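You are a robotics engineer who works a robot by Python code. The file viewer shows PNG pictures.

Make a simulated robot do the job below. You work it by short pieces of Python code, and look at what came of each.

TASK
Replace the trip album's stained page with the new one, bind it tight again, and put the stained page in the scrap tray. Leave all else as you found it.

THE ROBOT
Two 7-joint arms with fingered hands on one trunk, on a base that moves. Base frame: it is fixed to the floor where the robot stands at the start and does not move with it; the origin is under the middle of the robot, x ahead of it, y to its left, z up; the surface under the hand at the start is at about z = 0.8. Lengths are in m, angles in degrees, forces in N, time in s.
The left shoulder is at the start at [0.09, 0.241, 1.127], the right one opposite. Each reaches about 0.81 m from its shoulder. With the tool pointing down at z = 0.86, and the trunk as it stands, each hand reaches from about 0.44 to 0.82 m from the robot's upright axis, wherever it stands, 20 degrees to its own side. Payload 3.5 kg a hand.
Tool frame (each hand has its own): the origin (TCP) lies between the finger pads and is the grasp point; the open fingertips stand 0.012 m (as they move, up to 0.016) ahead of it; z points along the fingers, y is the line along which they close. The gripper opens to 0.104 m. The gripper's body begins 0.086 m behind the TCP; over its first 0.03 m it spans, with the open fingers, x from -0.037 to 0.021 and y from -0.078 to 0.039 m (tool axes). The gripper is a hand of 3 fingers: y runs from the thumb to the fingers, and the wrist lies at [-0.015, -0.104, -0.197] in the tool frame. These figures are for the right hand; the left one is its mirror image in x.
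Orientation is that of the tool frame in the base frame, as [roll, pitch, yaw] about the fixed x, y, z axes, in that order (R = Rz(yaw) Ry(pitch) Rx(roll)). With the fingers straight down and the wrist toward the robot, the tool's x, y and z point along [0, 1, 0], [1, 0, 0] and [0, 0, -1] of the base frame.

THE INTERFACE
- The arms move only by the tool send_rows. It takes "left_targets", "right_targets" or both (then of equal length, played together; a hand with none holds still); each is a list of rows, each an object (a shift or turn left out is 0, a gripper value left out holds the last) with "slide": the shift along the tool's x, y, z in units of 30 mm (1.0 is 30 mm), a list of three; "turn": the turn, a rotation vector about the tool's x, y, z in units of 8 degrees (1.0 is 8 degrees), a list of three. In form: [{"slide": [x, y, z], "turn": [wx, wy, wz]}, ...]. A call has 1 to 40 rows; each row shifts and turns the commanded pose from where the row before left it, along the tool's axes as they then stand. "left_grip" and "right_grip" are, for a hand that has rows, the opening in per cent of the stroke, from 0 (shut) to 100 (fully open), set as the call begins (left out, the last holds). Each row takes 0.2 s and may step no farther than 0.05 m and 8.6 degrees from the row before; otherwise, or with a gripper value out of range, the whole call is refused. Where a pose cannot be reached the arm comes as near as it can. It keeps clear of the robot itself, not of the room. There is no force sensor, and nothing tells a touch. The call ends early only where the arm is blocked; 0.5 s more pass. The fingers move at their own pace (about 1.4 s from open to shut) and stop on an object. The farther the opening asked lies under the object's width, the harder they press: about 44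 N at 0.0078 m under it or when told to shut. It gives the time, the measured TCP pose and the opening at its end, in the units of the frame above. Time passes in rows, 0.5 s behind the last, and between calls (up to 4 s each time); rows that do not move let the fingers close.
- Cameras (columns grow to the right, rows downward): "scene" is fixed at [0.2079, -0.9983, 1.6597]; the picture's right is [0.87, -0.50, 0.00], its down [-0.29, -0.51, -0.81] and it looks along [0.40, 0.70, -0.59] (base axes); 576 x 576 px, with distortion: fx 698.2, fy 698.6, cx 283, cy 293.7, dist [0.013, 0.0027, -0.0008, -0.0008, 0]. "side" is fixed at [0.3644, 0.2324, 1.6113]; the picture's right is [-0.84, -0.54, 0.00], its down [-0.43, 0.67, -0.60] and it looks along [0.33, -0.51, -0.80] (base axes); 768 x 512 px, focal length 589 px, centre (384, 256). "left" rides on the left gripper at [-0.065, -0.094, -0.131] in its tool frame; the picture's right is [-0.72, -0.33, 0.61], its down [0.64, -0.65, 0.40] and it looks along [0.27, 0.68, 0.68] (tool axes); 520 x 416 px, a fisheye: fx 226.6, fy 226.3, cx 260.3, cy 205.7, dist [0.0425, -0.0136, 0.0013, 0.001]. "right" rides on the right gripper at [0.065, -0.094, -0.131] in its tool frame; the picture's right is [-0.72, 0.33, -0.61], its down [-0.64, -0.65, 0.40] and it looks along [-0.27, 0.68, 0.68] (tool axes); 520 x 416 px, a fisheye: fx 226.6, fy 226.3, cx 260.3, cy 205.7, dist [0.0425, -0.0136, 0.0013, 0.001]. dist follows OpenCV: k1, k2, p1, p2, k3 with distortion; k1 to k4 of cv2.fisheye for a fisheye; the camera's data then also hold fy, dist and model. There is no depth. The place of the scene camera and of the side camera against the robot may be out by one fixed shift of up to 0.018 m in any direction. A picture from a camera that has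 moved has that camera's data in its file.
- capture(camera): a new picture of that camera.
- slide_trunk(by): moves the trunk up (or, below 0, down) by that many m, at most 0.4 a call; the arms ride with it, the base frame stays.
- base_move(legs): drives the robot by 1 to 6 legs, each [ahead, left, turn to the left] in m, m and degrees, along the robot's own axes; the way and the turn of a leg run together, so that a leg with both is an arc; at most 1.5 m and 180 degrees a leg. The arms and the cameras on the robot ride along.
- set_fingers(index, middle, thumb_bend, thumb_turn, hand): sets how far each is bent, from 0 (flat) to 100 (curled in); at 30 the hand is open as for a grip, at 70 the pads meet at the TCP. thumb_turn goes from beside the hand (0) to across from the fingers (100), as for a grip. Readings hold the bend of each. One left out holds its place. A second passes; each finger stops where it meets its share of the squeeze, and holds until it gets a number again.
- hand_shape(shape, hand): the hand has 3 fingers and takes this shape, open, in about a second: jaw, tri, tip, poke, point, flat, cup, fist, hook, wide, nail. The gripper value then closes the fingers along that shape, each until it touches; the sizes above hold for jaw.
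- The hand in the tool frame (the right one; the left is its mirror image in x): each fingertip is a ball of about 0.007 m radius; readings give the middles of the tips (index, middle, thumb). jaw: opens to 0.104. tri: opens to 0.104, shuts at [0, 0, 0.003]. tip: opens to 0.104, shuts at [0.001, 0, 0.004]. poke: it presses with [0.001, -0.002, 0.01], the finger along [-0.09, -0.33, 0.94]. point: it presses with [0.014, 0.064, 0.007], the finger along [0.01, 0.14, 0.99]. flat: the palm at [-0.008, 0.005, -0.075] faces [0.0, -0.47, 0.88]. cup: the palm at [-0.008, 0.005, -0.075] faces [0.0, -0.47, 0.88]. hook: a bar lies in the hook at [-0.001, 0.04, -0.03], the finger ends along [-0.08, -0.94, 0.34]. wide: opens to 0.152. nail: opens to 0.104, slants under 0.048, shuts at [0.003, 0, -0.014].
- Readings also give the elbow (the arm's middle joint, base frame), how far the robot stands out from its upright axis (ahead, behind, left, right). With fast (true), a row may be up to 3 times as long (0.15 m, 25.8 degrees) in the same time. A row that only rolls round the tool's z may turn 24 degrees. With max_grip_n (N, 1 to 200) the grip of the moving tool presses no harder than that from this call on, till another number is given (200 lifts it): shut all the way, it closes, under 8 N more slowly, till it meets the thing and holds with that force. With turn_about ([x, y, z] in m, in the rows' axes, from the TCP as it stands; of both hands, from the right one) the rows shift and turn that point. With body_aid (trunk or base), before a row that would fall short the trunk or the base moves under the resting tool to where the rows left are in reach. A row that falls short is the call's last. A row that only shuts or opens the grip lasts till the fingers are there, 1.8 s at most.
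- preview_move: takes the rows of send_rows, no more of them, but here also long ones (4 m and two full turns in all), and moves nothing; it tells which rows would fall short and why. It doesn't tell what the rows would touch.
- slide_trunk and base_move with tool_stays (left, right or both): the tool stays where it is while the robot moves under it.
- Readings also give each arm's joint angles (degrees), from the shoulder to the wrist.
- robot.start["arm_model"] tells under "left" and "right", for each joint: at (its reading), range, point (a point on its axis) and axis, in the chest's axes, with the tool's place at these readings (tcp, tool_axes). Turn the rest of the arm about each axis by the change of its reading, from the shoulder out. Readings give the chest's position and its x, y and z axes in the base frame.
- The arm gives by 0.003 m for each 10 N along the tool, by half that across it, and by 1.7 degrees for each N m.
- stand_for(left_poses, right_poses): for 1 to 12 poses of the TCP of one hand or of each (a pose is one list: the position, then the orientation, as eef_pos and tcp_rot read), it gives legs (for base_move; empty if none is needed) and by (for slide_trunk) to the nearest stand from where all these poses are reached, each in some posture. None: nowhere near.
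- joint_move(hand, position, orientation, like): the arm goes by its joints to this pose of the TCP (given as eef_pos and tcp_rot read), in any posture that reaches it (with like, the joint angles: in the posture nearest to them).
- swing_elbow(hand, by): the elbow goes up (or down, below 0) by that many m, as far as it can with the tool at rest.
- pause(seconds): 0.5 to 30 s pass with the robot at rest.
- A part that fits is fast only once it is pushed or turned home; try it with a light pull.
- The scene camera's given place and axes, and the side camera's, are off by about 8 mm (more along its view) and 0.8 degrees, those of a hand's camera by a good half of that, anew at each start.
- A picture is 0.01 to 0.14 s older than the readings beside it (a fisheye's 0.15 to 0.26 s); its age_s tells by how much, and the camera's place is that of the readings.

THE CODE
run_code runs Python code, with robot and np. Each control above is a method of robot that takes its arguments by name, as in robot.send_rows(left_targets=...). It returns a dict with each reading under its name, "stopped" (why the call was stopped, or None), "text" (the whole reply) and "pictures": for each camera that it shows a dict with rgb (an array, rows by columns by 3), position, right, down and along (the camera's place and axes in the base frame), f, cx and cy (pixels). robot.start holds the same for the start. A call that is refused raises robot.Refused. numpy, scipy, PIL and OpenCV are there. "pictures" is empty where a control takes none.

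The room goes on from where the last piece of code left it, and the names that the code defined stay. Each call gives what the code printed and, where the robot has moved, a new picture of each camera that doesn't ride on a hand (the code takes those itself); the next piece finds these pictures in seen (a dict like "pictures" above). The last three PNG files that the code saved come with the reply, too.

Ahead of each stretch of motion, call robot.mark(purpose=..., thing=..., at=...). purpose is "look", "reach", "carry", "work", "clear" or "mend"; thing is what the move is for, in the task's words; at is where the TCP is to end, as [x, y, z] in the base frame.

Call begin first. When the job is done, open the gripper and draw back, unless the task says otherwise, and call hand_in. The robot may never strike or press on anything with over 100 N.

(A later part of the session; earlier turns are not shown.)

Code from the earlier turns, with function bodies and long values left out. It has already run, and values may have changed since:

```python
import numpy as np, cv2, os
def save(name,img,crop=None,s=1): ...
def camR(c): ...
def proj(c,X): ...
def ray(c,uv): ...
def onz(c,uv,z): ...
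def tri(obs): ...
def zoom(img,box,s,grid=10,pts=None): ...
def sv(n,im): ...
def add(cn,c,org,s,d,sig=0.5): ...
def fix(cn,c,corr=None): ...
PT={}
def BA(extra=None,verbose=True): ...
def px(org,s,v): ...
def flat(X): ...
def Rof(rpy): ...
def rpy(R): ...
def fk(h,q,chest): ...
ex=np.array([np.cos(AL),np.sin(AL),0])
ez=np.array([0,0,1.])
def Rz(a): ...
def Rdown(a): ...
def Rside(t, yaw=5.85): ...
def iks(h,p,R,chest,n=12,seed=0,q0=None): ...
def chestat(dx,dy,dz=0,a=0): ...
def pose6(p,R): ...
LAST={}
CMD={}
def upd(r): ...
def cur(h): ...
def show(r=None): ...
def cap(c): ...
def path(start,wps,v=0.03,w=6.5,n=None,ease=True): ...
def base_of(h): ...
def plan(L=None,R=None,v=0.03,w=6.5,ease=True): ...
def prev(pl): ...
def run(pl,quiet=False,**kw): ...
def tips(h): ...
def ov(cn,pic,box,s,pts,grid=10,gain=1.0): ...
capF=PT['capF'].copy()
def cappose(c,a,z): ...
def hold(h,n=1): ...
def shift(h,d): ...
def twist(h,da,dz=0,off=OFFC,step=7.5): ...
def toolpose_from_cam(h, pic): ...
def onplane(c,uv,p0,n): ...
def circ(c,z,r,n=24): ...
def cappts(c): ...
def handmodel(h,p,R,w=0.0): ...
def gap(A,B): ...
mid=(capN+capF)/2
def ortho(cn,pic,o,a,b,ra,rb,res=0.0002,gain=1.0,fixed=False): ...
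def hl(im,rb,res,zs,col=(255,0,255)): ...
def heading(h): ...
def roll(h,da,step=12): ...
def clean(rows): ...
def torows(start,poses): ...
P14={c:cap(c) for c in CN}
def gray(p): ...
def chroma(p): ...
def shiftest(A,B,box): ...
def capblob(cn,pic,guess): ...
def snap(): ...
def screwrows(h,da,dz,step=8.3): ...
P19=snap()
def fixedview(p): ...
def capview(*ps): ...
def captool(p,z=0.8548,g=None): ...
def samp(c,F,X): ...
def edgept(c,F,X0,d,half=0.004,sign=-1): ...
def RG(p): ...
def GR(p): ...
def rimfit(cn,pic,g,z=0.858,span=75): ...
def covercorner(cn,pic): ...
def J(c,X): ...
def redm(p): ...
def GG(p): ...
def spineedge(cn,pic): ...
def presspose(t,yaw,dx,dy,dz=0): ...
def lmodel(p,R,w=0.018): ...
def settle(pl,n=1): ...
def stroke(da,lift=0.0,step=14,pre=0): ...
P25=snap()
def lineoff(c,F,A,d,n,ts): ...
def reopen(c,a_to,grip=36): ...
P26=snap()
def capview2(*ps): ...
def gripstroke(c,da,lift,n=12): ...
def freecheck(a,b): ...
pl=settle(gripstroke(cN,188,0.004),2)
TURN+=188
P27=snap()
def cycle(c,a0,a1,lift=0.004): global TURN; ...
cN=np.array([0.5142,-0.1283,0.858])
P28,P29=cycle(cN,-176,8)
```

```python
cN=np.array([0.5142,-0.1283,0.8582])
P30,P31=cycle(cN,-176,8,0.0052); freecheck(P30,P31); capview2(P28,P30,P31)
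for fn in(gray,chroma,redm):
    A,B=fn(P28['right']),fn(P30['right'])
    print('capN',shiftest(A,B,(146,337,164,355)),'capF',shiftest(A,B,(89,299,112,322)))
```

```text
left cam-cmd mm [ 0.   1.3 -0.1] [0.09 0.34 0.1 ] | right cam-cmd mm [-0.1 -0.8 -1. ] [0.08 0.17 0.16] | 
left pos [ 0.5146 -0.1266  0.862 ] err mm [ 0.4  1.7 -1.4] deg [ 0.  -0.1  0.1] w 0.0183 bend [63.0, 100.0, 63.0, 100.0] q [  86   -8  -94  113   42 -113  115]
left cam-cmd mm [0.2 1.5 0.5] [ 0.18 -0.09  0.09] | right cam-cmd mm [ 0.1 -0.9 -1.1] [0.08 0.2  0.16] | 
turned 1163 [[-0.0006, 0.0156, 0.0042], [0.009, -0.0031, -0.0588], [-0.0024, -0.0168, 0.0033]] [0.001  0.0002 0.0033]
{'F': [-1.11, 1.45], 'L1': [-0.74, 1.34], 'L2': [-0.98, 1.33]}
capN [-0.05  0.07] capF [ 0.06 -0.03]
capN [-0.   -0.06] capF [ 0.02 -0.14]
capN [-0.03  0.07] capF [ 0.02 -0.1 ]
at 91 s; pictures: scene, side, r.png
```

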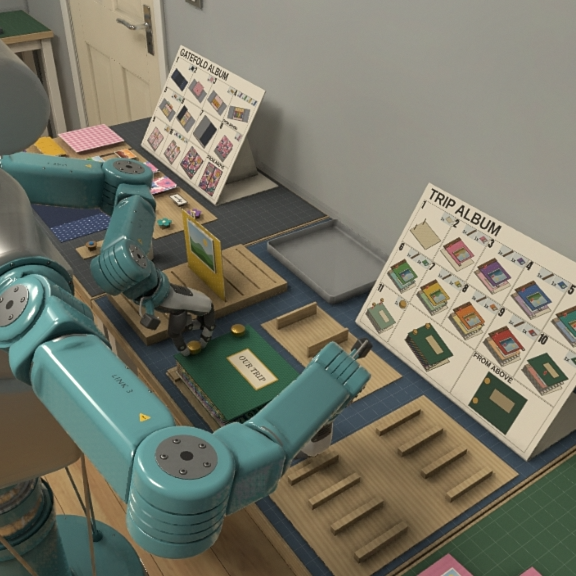

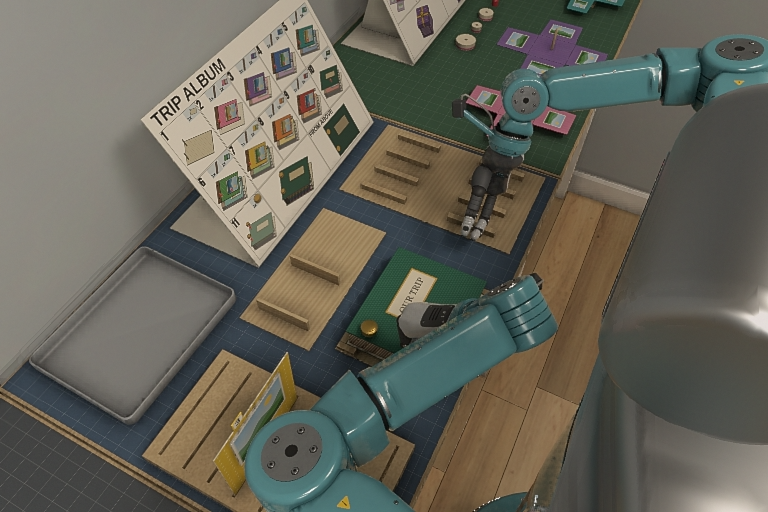

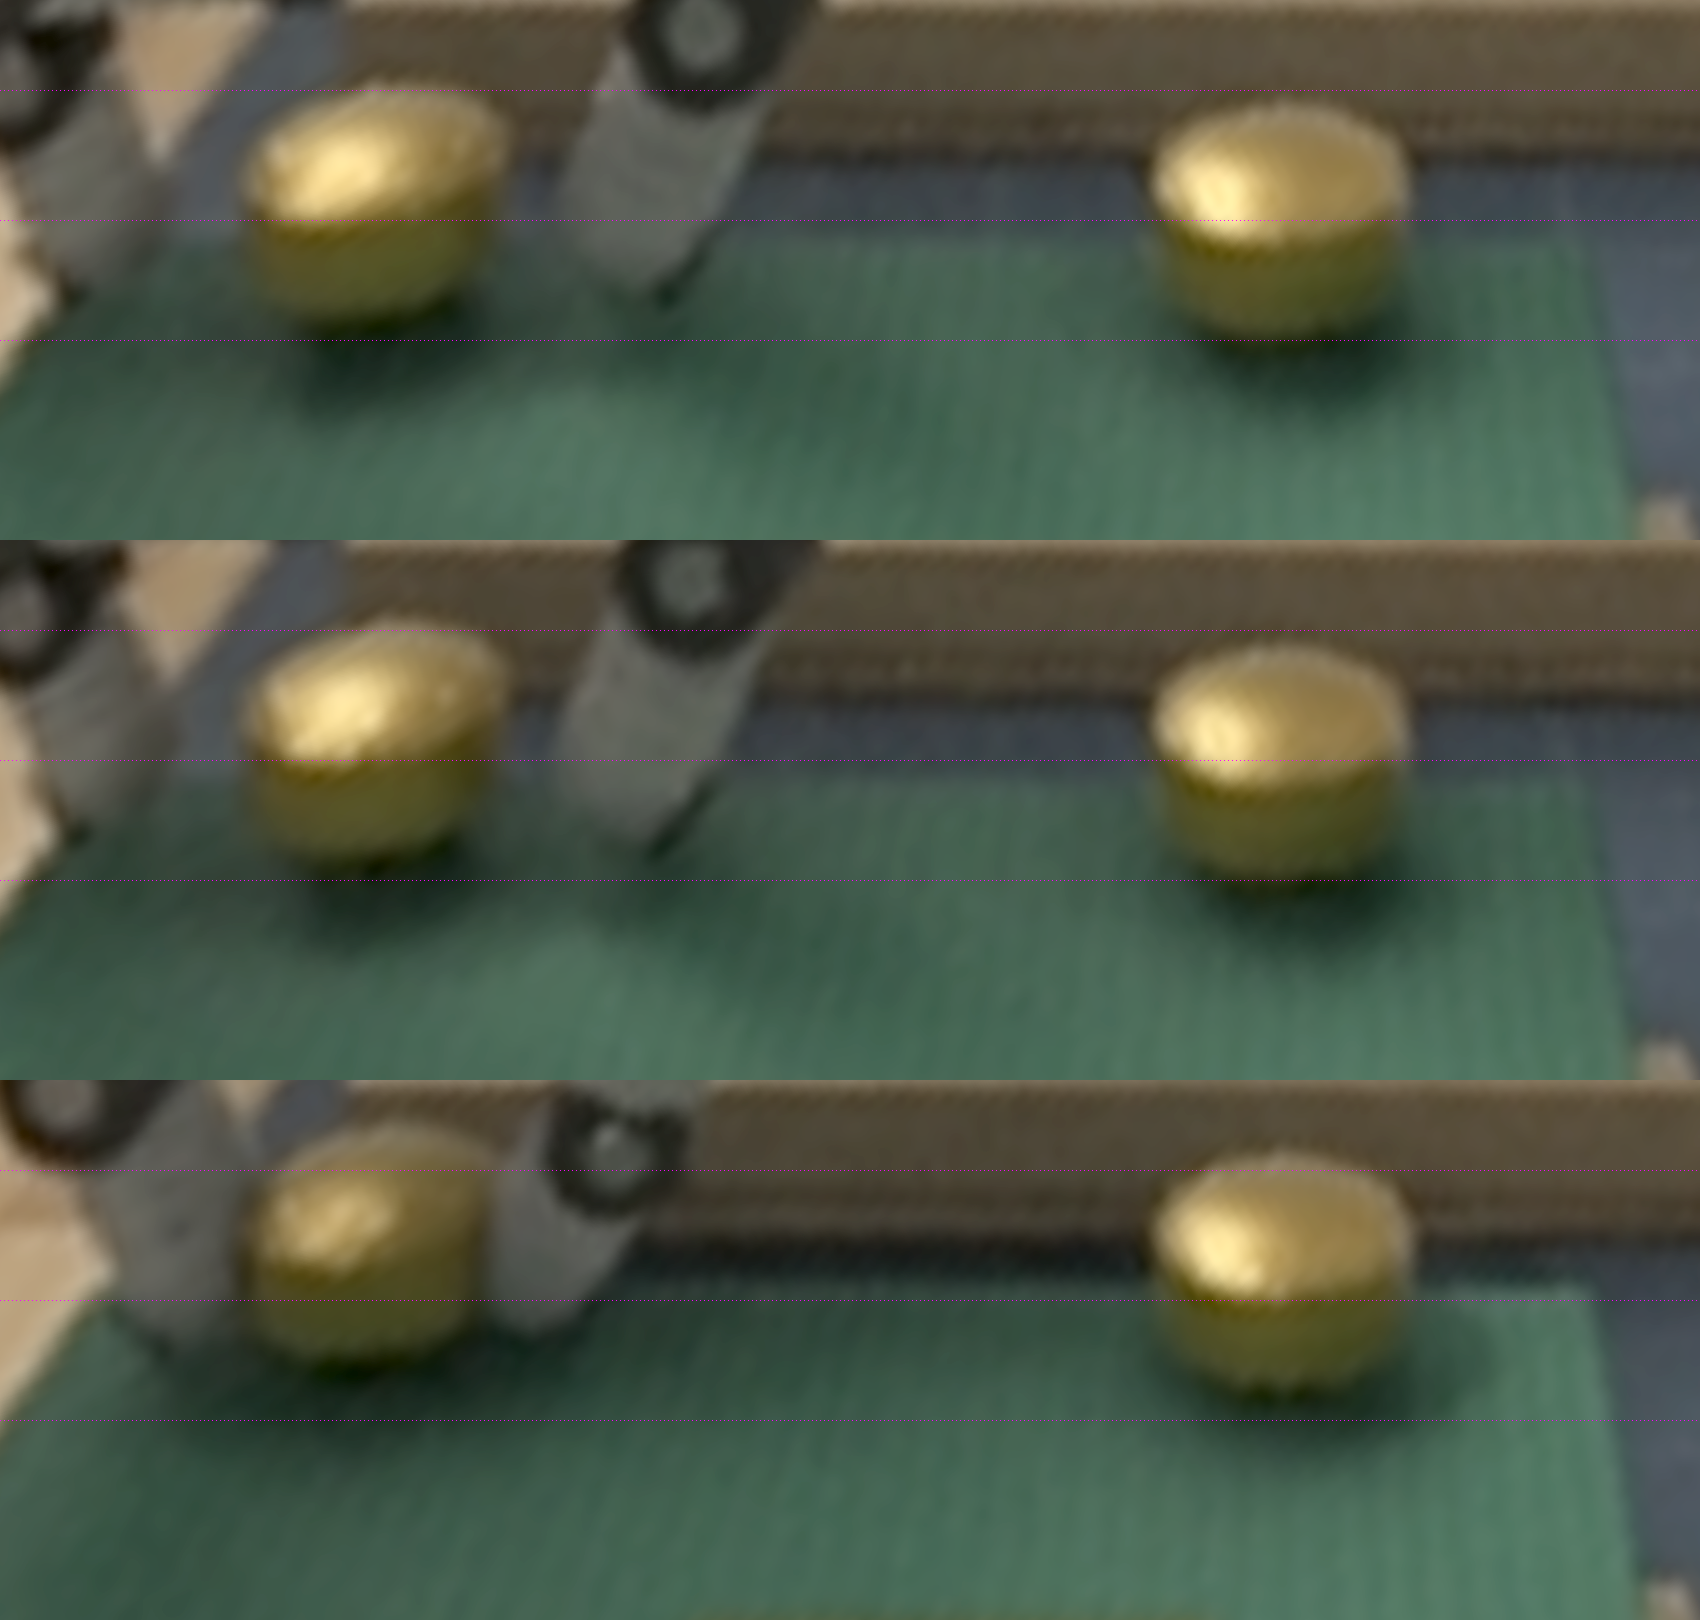

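```python
def followed(a,b,pts=('L1','L2')):
    A,B=redm(a['right']),redm(b['right']); c=fix('right',b['right']); o=[]
    for k in pts:
        u=np.round(proj(c,PT[k])[0]).astype(int); o.append(shiftest(A,B,(u[0]-8,u[1]-8,u[0]+8,u[1]+8)))
    Jz=J(c,PT['L1'])[:,2]; return float(np.mean(o,0)@Jz/(Jz@Jz))
HIST=[]
for i in range(4):
    cN=cN+[0,0,0.0004]
    A_,B_=cycle(cN,-176,8,0.0048); f=followed(A_,B_); HIST.append((TURN,A_,B_)); print('album rose mm',round(f,2))
    if f<0.8: break
capview2(P30,A_,B_)
```

```text
left cam-cmd mm [1.6 0.5 0.2] [ 0.05  0.16 -0.16] | right cam-cmd mm [-0.1 -0.6 -0.8] [0.07 0.15 0.15] | 
left pos [ 0.5149 -0.128   0.862 ] err mm [ 0.7  0.3 -1.4] deg [ 0.1 -0.1 -0. ] w 0.0188 bend [63.0, 100.0, 62.0, 100.0] q [  84   -8  -93  113   41 -114  114]
left cam-cmd mm [2.4 1.5 0.3] [ 0.17 -0.01 -0.05] | right cam-cmd mm [ 0.  -0.7 -1. ] [0.08 0.18 0.16] | 
turned 1347 [[0.0, 0.016, 0.0036], [0.0082, -0.002, -0.0581], [-0.0008, -0.017, 0.003]] [0.0007 0.0017 0.004 ]
album rose mm 1.34
left cam-cmd mm [0.5 1.7 0.7] [-0.05  0.04 -0.35] | right cam-cmd mm [-0.1 -0.7 -1. ] [0.06 0.19 0.18] | 
left pos [ 0.5132 -0.1281  0.8643] err mm [-1.   0.2  0.5] deg [-0.   0.1 -0.1] w 0.0161 bend [64.0, 100.0, 62.0, 100.0] q [  88   -8  -95  113   44 -111  117]
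left cam-cmd mm [1.9 1.4 1.6] [-0.07  0.18 -0.1 ] | right cam-cmd mm [-0.1 -0.7 -1.1] [0.07 0.21 0.18] | 
turned 1531 [[-0.001, 0.0135, 0.0038], [0.0093, -0.0029, -0.0587], [-0.0012, -0.0185, 0.0027]] [0.0015 0.0019 0.0049]
album rose mm 0.11
at 107 s; pictures: scene, side, r.png
```

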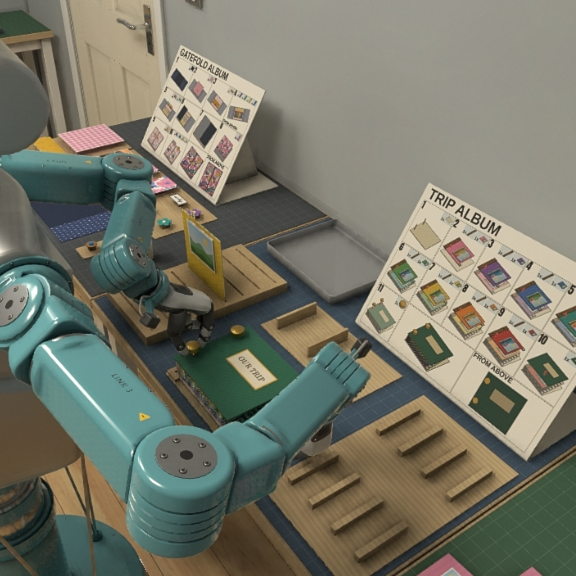

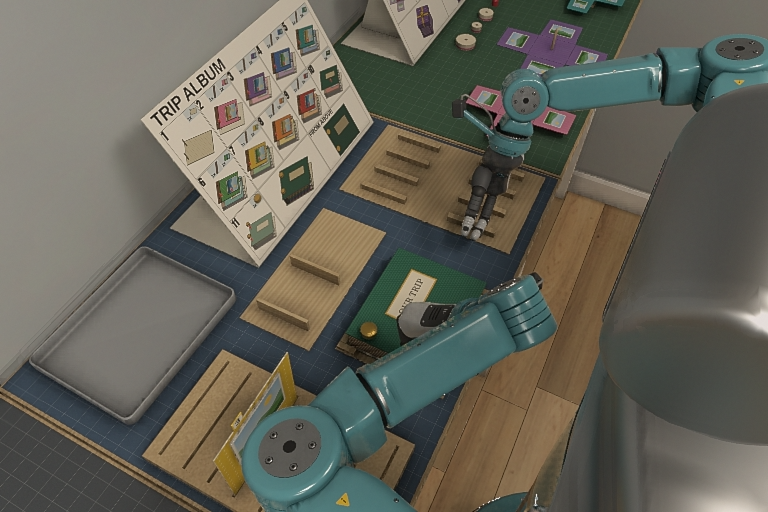

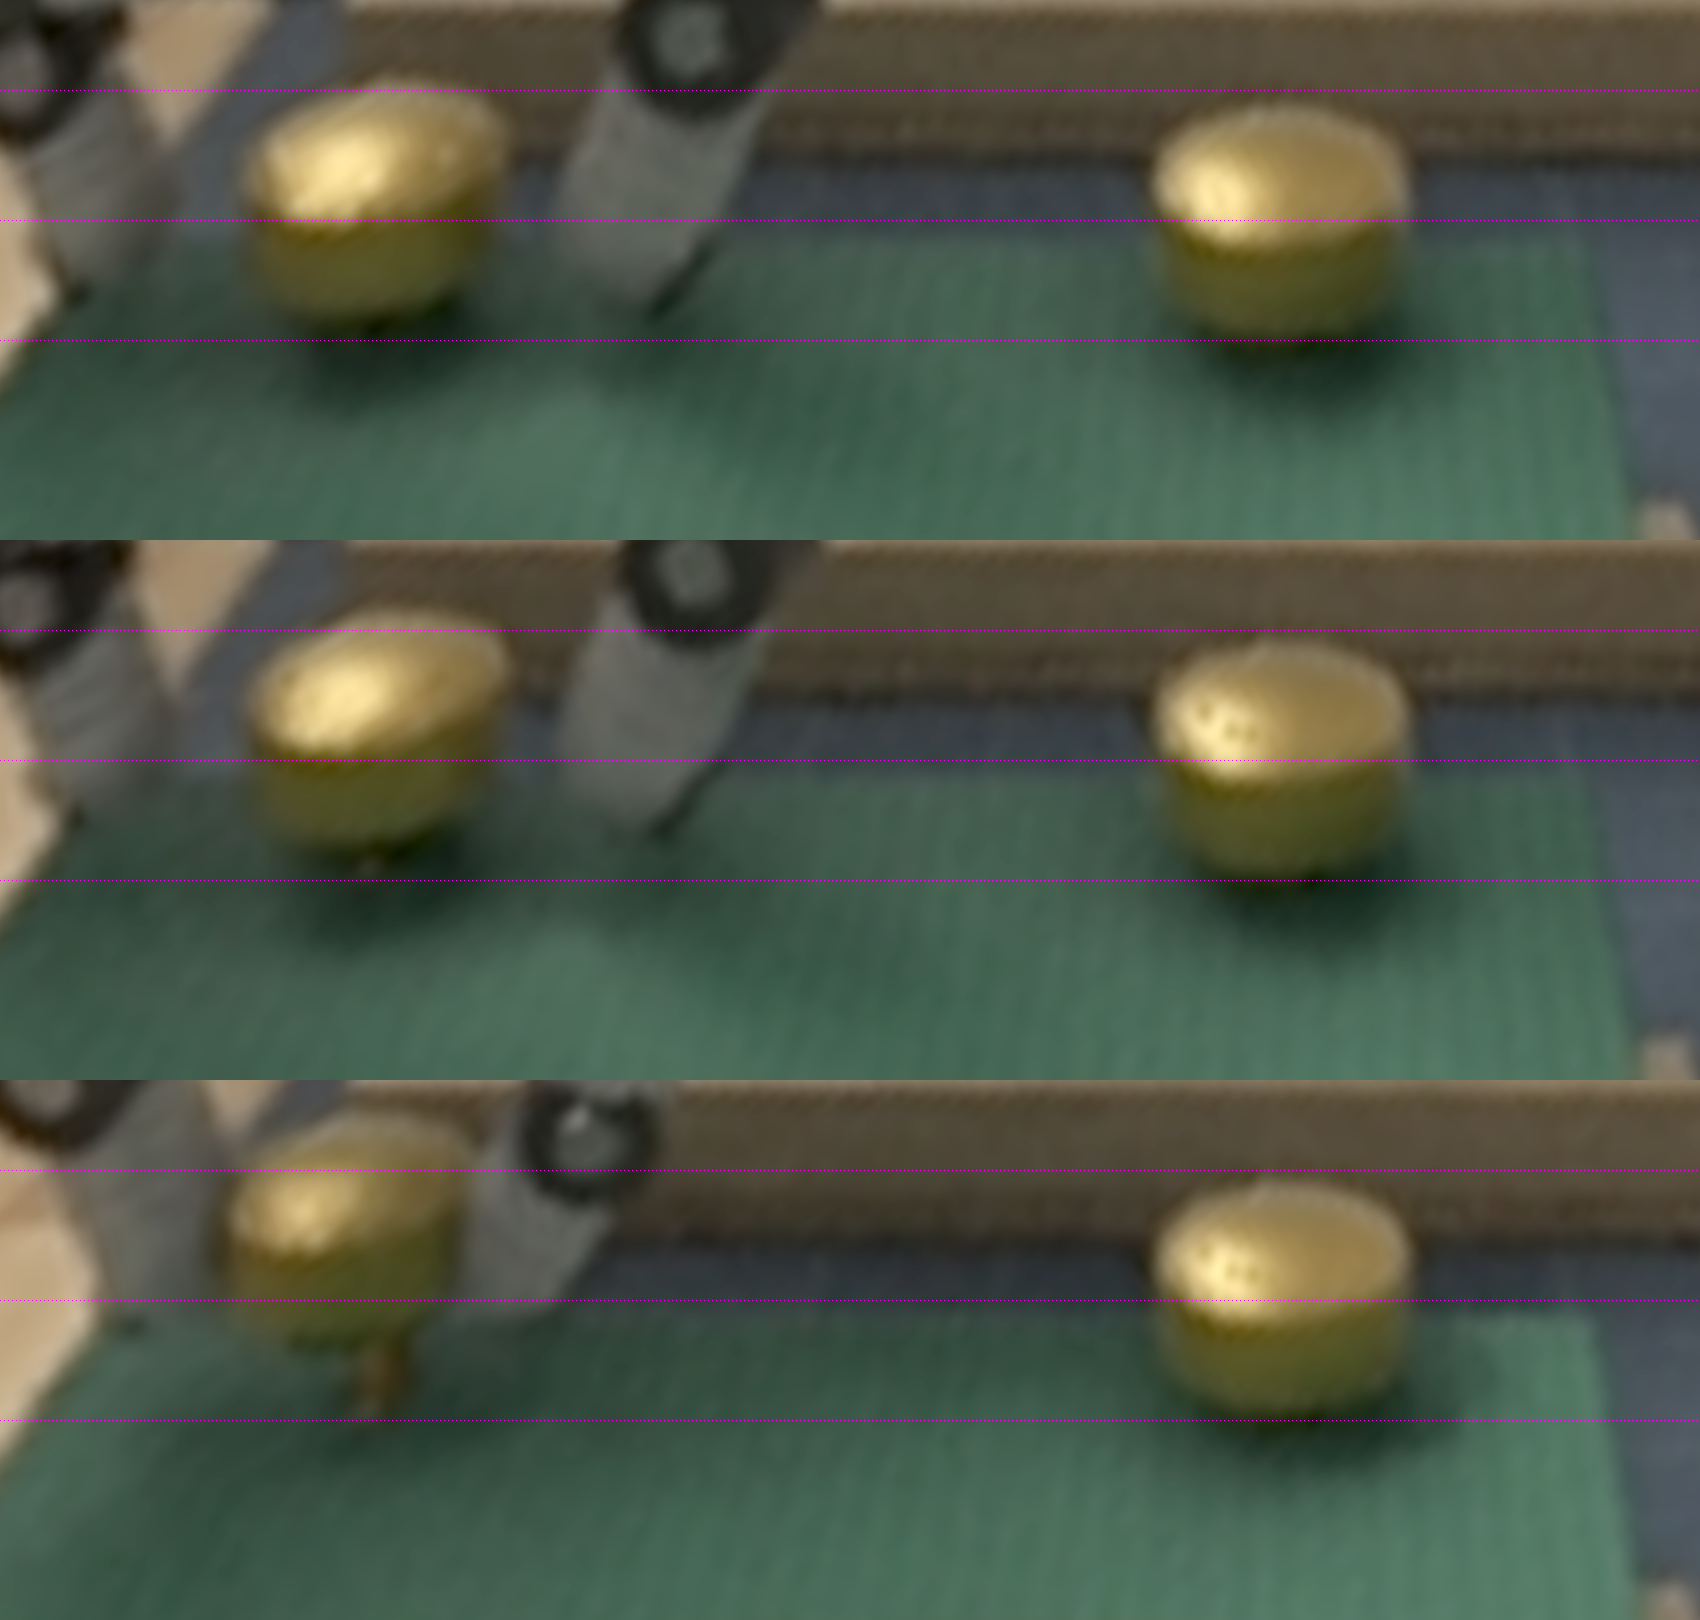

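```python
parkN=np.array([0.535,-0.062,0.0]); parkF=np.array([0.587,-0.057,0.0])
p,R=base_of('left')
robot.mark(purpose='carry',thing='near cap of the trip album',at=[0.535,-0.062,0.812])
pl=plan(L=[(p+[0,0,0.018],R),([0.531,-0.075,0.878],Rdown(0)),([0.535,-0.062,0.845],Rdown(0))],v=0.018); prev(pl)
run(settle(pl,1))
P32=snap()
sv('l.png',ov('left',P32['left'],(170,120,420,370),5,[],gain=1.3))
sv('r.png',ov('right',P32['right'],(70,280,190,380),10,[],gain=1.3))
sv('s.png',np.hstack([ov('scene',P32['scene'],(160,290,250,370),8,[],gain=1.3)]))
```

```text
7 rows: every row is in reach
left fingertips at the last pose, as now bent (base frame): [[0.549, -0.062, 0.841], [0.532, -0.052, 0.904], [0.517, -0.062, 0.842]]
left pos [ 0.536  -0.061   0.8457] err mm [1.  1.  0.7] deg [0.1 0.2 0.1] w 0.0165 bend [64.0, 100.0, 62.0, 100.0] q [  92    8 -101  124   41  -99  110]
left cam-cmd mm [1.5 0.3 0.9] [-0.03  0.2   0.12] | right cam-cmd mm [-0.1 -0.7 -0.9] [0.08 0.17 0.15] |
at 108 s; pictures: scene, side, l.png, r.png, s.png
```

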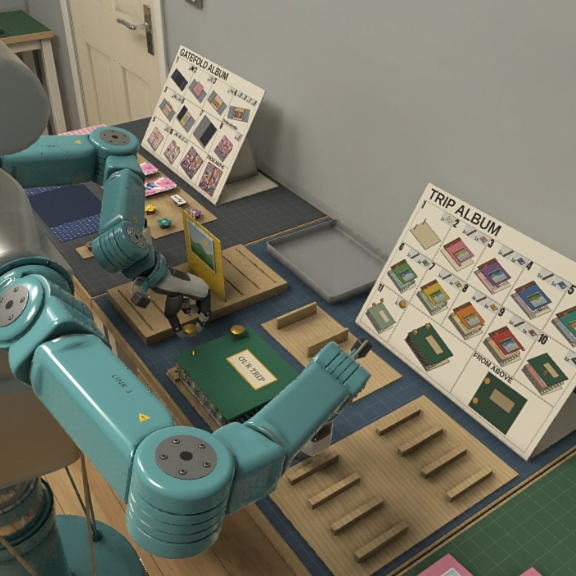

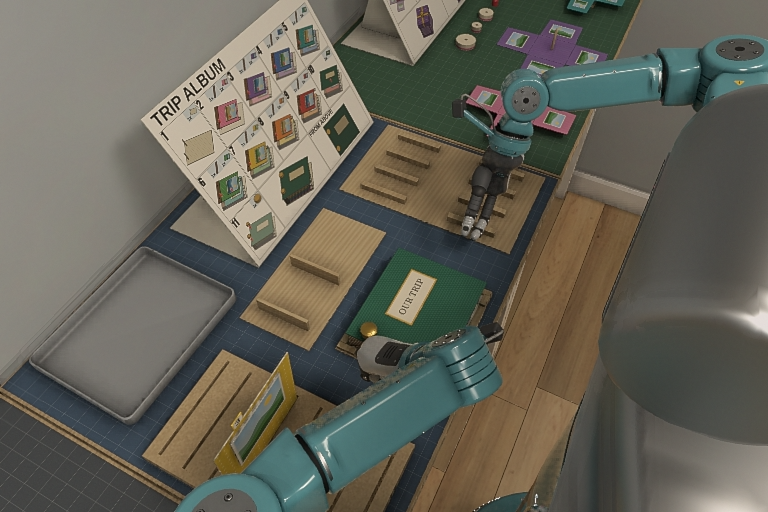

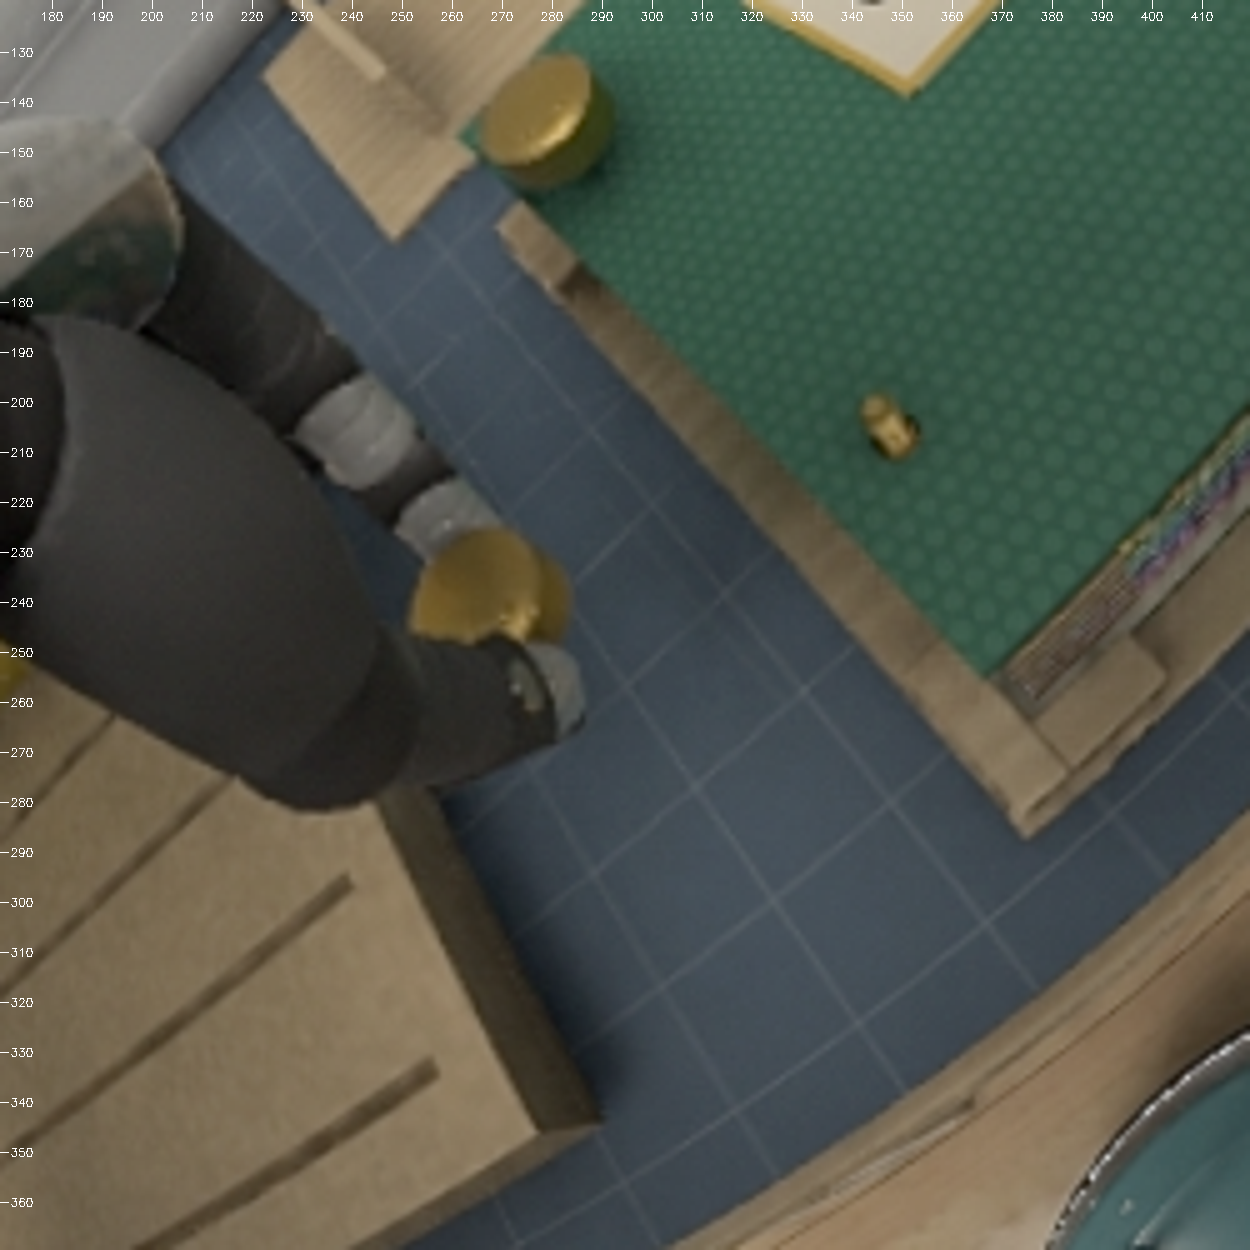

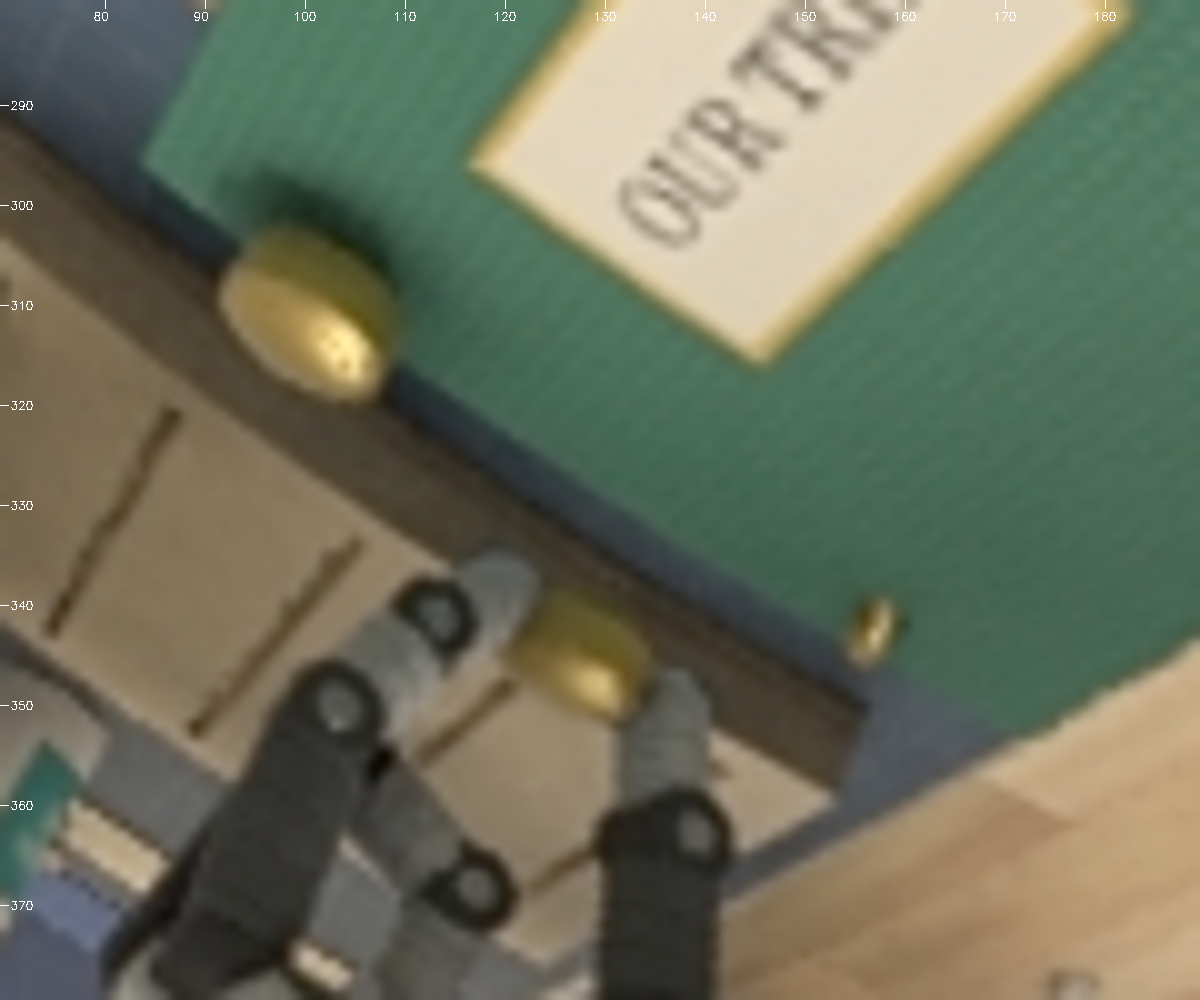

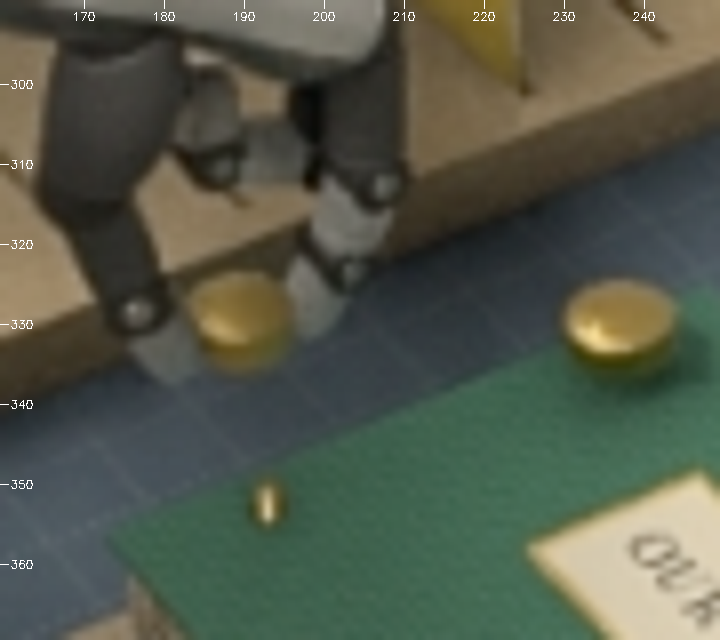

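```python
run(plan(L=[([0.535,-0.062,0.818],Rdown(0)),([0.535,-0.062,0.8085],Rdown(0))],v=0.009))
P33=snap()
robot.mark(purpose='clear',thing='near cap of the trip album',at=[0.535,-0.062,0.87])
run(hold('left'),left_grip=36)
cF=np.array([0.5142,-0.1283,0.858])+ex*0.09
wp=[([0.535,-0.062,0.85],Rdown(0)),([0.57,-0.09,0.882],Rdown(-60)),(cF+[0,0,0.018],Rdown(-140)),(cF,Rdown(-158))]
pl=plan(L=wp,w=8); prev(pl)
rows=torows(base_of('left'),pl['left'])
for a1 in(25,35,45):
    r=robot.preview_move(left_targets=rows+[{'slide':[0,0,0],'turn':[0,0,-(a1+158)/8/4]}]*4); print(a1,r['text'][:300])
sv('l.png',ov('left',P33['left'],(190,160,350,320),6,[],gain=1.3))
```

```text
left pos [ 0.5361 -0.0624  0.813 ] err mm [ 1.1 -0.4  4.5] deg [ 0.1 -0.1  0.1] w 0.0169 bend [65.0, 100.0, 62.0, 100.0] q [  88    8 -105  121   36  -97  111]
left cam-cmd mm [3.4 1.  4.5] [-0.02 -0.11  0.09] | right cam-cmd mm [-0.2 -1.5 -0.8] [0.02 0.04 0.09] | 
left pos [ 0.537  -0.062   0.8107] err mm [2.  0.  2.2] deg [-0.2 -0.1  0. ] w 0.0403 bend [54.0, 94.0, 56.0, 100.0] q [  88    8 -105  121   36  -96  111]
24 rows: every row is in reach
left fingertips at the last pose, as now bent (base frame): [[0.579, -0.128, 0.854], [0.611, -0.125, 0.906], [0.626, -0.109, 0.856]]
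25 every row is in reach
left fingertips at the last pose, as now bent (base frame): [[0.628, -0.107, 0.854], [0.596, -0.112, 0.906], [0.582, -0.129, 0.856]]
35 every row is in reach
left fingertips at the last pose, as now bent (base frame): [[0.626, -0.103, 0.854], [0.595, -0.113, 0.906], [0.584, -0.132, 0.856]]
45 every row is in reach
left fingertips at the last pose, as now bent (base frame): [[0.623, -0.099, 0.854], [0.595, -0.115, 0.906], [0.587, -0.135, 0.856]]
at 111 s; pictures: scene, side, l.png
```

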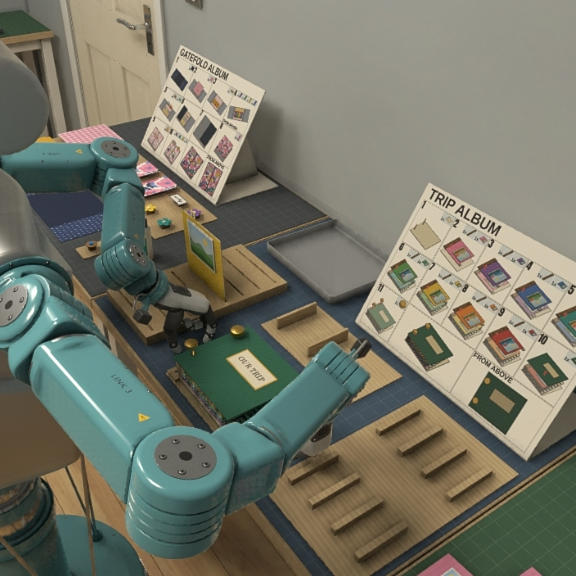

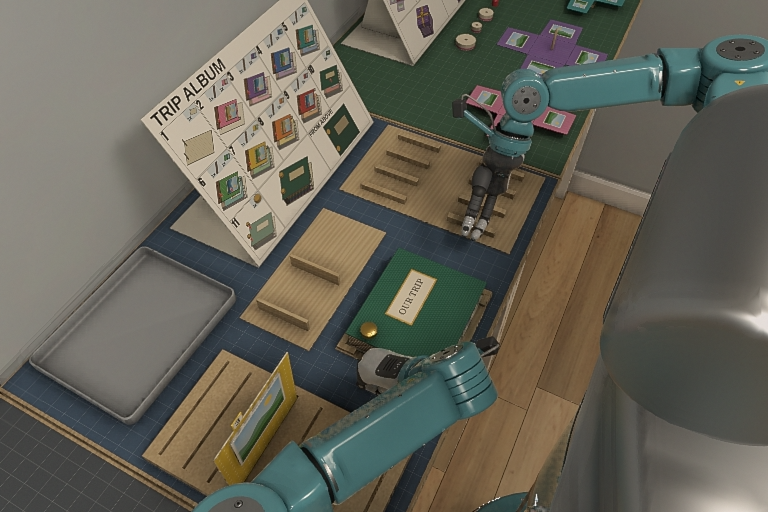

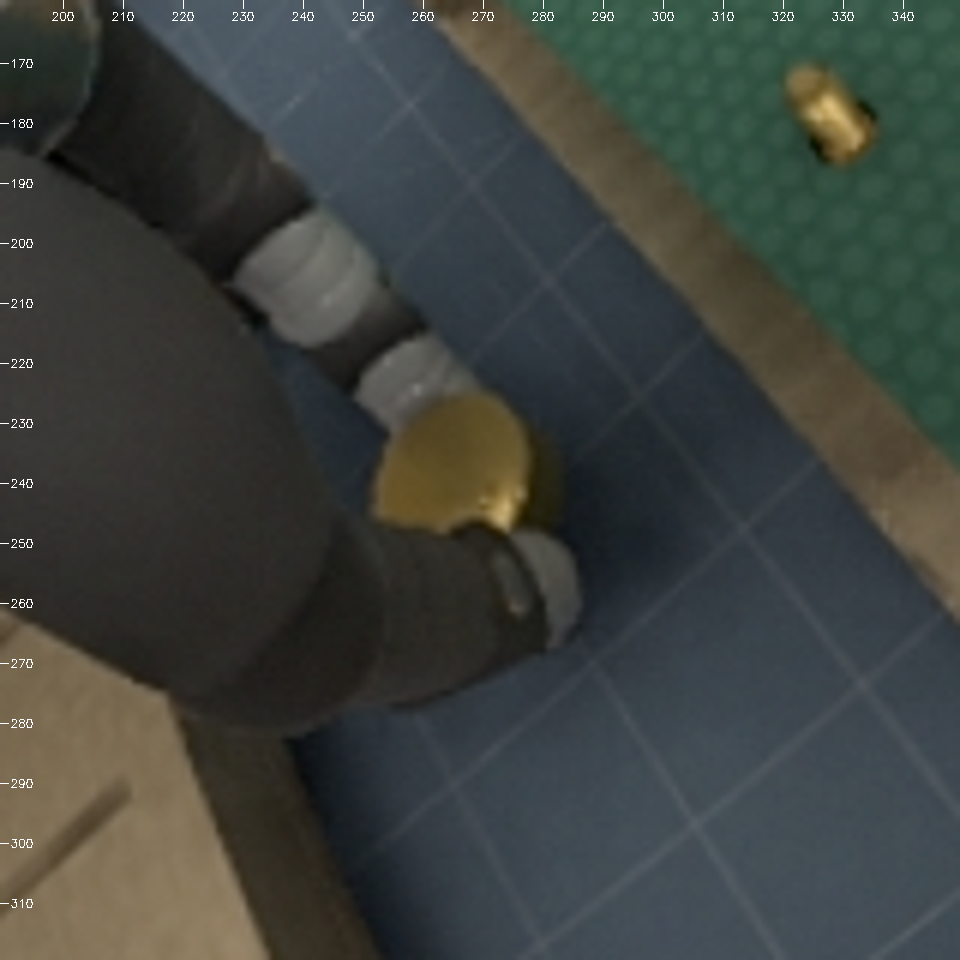

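```python
P34=snap()
wp=[([0.535,-0.062,0.85],Rdown(0)),([0.57,-0.09,0.884],Rdown(-60)),(cF+[0,0,0.02],Rdown(-145)),(cF,Rdown(-162))]
pl=plan(L=wp,w=8); prev(pl)
robot.mark(purpose='reach',thing='far cap of the trip album',at=cF.tolist())
run(settle(pl,1))
P35=snap(); print(captool(P35,0.8542,capF),LAST['left_elbow'])
sv('l.png',ov('left',P35['left'],(150,100,450,400),4,[],gain=1.3))
sv('r.png',ov('left',P34['left'],(200,170,340,310),7,[],gain=1.3))
```

```text
left cam-cmd mm [3.2 1.1 3.9] [-0.13 -0.09  0.22] | right cam-cmd mm [ 0.  -1.8 -1.2] [0.04 0.07 0.08] | 
25 rows: every row is in reach
left fingertips at the last pose, as now bent (base frame): [[0.578, -0.127, 0.854], [0.61, -0.126, 0.906], [0.627, -0.111, 0.856]]
left pos [ 0.6043 -0.1181  0.8571] err mm [ 0.6  1.  -0.9] deg [ 0.3  0.4 -0.1] w 0.0378 bend [55.0, 93.0, 56.0, 100.0] q [  92  -20  -89   31  116 -101 -114]
left cam-cmd mm [-0.5  0.8 -0.5] [ 0.29  0.33 -0.11] | right cam-cmd mm [ 0.1 -1.9 -1.3] [0.02 0.09 0.09] | 
(array([-0.0016, -0.003 ,  0.0033]), array([270.4242, 241.1713]), array([ 0.6056, -0.1159,  0.8542])) [0.4948, 0.0769, 1.0828]
at 117 s; pictures: scene, side, l.png, r.png
```

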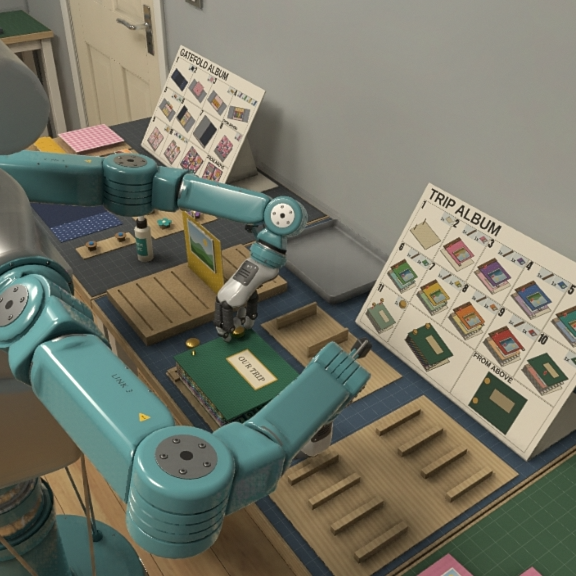

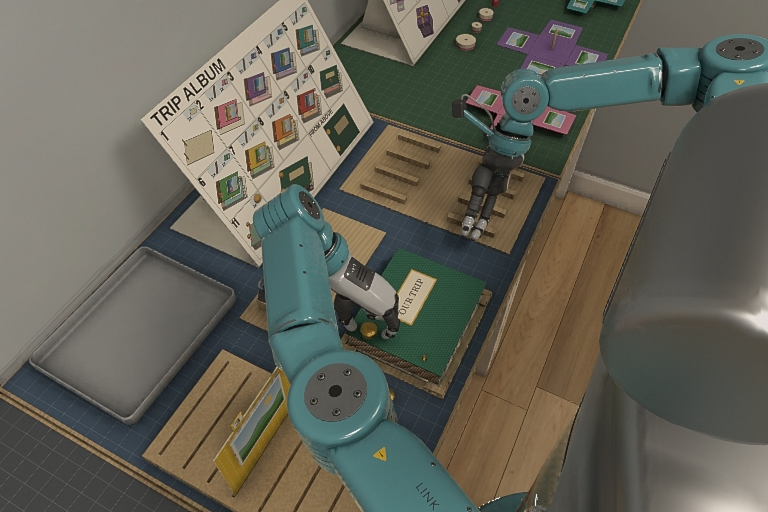

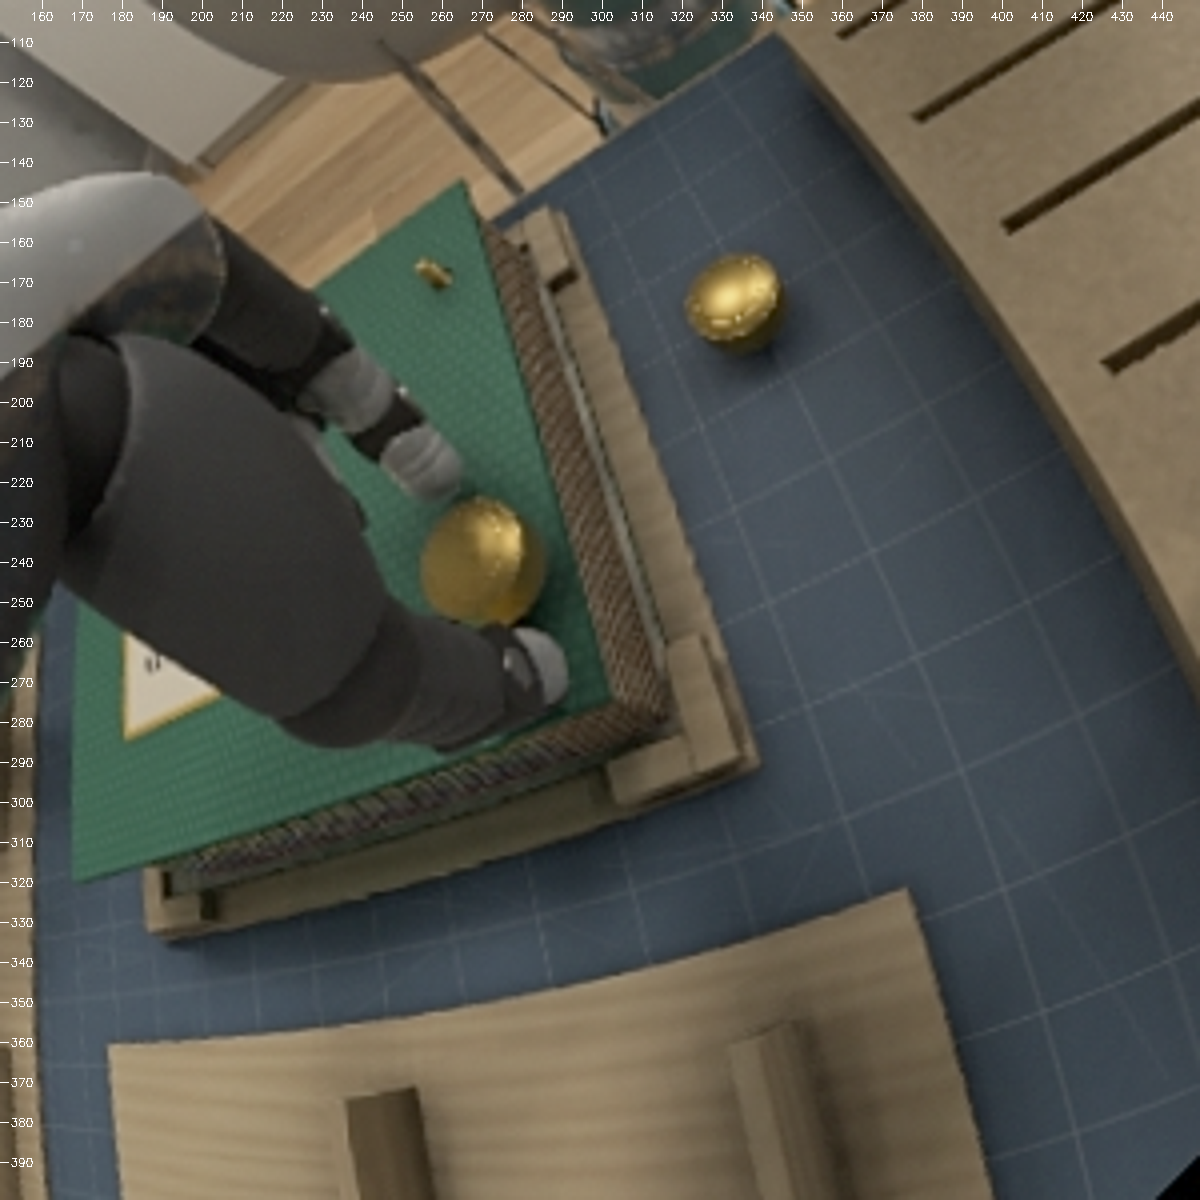

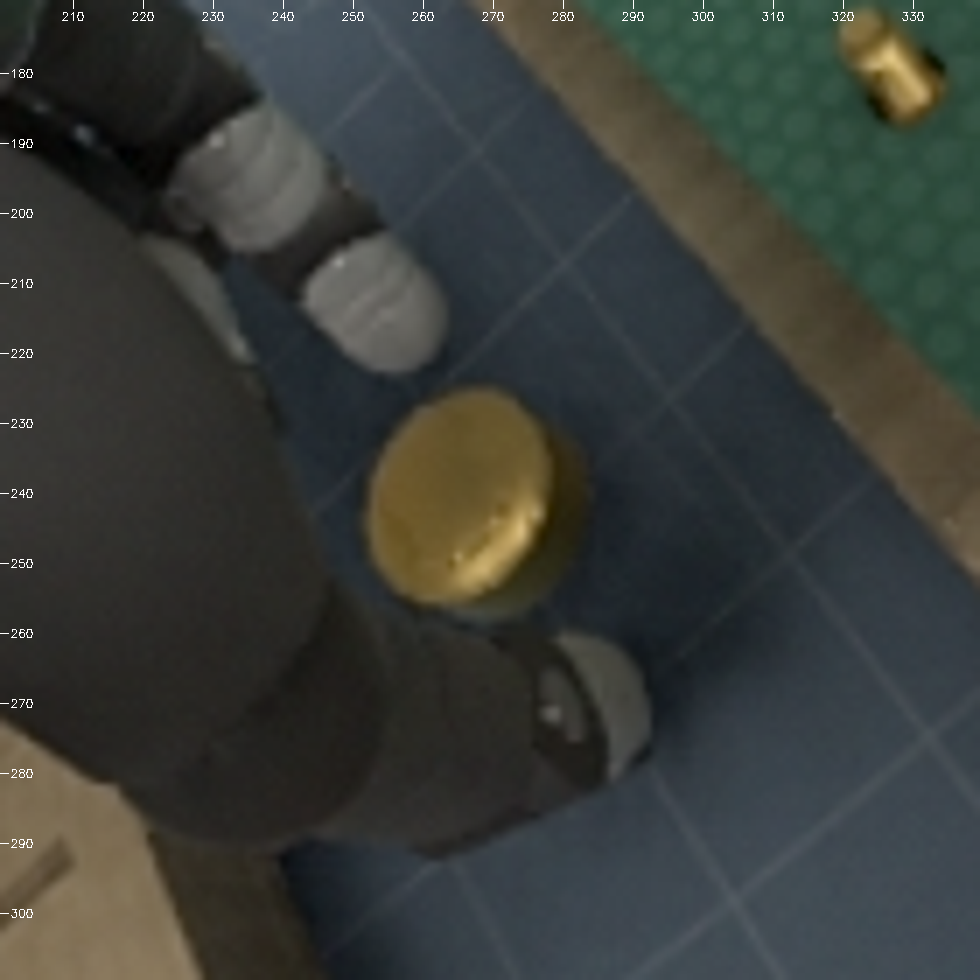

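```python
cF=np.array([0.6043,-0.1184,0.858])
robot.mark(purpose='work',thing='far cap of the trip album',at=cF.tolist())
run(gripstroke(cF,204,0),left_grip=0,max_grip_n=22); TURNF=204; print(LAST['left_fingertips'],LAST['left_elbow'])
P36=snap()
run(settle(reopen(cF,-160),2),left_grip=36)
P37=snap(); print(captool(P37,0.8546,capF))
capview2(P32,P37)
sv('l.png',np.hstack([ov('left',p['left'],(220,190,330,300),7,[],gain=1.3) for p in(P36,P37)]))
```

```text
left pos [ 0.6041 -0.118   0.8573] err mm [-0.2  0.4 -0.7] deg [-0.1  0.  -0.4] w 0.0183 bend [63.0, 100.0, 63.0, 100.0] q [  92  -15  -95   84   54 -111  131]
[[-0.0006, 0.0167, 0.0025], [0.007, -0.0022, -0.0585], [-0.0012, -0.0145, 0.0018]] [0.5036, 0.1033, 1.0813]
left cam-cmd mm [-0.1  1.   1.3] [-0.26  0.05 -0.36] | right cam-cmd mm [ 0.  -1.7 -1.2] [-0.    0.08  0.09] | 
left pos [ 0.6046 -0.1183  0.8572] err mm [ 0.3  0.1 -0.8] deg [-0.2  0.6 -0.1] w 0.0393 bend [55.0, 93.0, 55.0, 100.0] q [  93  -18  -90   34  118 -100 -112]
left cam-cmd mm [1.1 0.2 0.9] [-0.09  0.57 -0.02] | right cam-cmd mm [ 0.2 -1.7 -1.2] [0.02 0.08 0.09] | 
(array([ 0.001 , -0.0007,  0.0043]), array([267.7046, 241.2205]), array([ 0.6063, -0.1189,  0.8546]))
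at 126 s; pictures: scene, side, r.png, l.png
```

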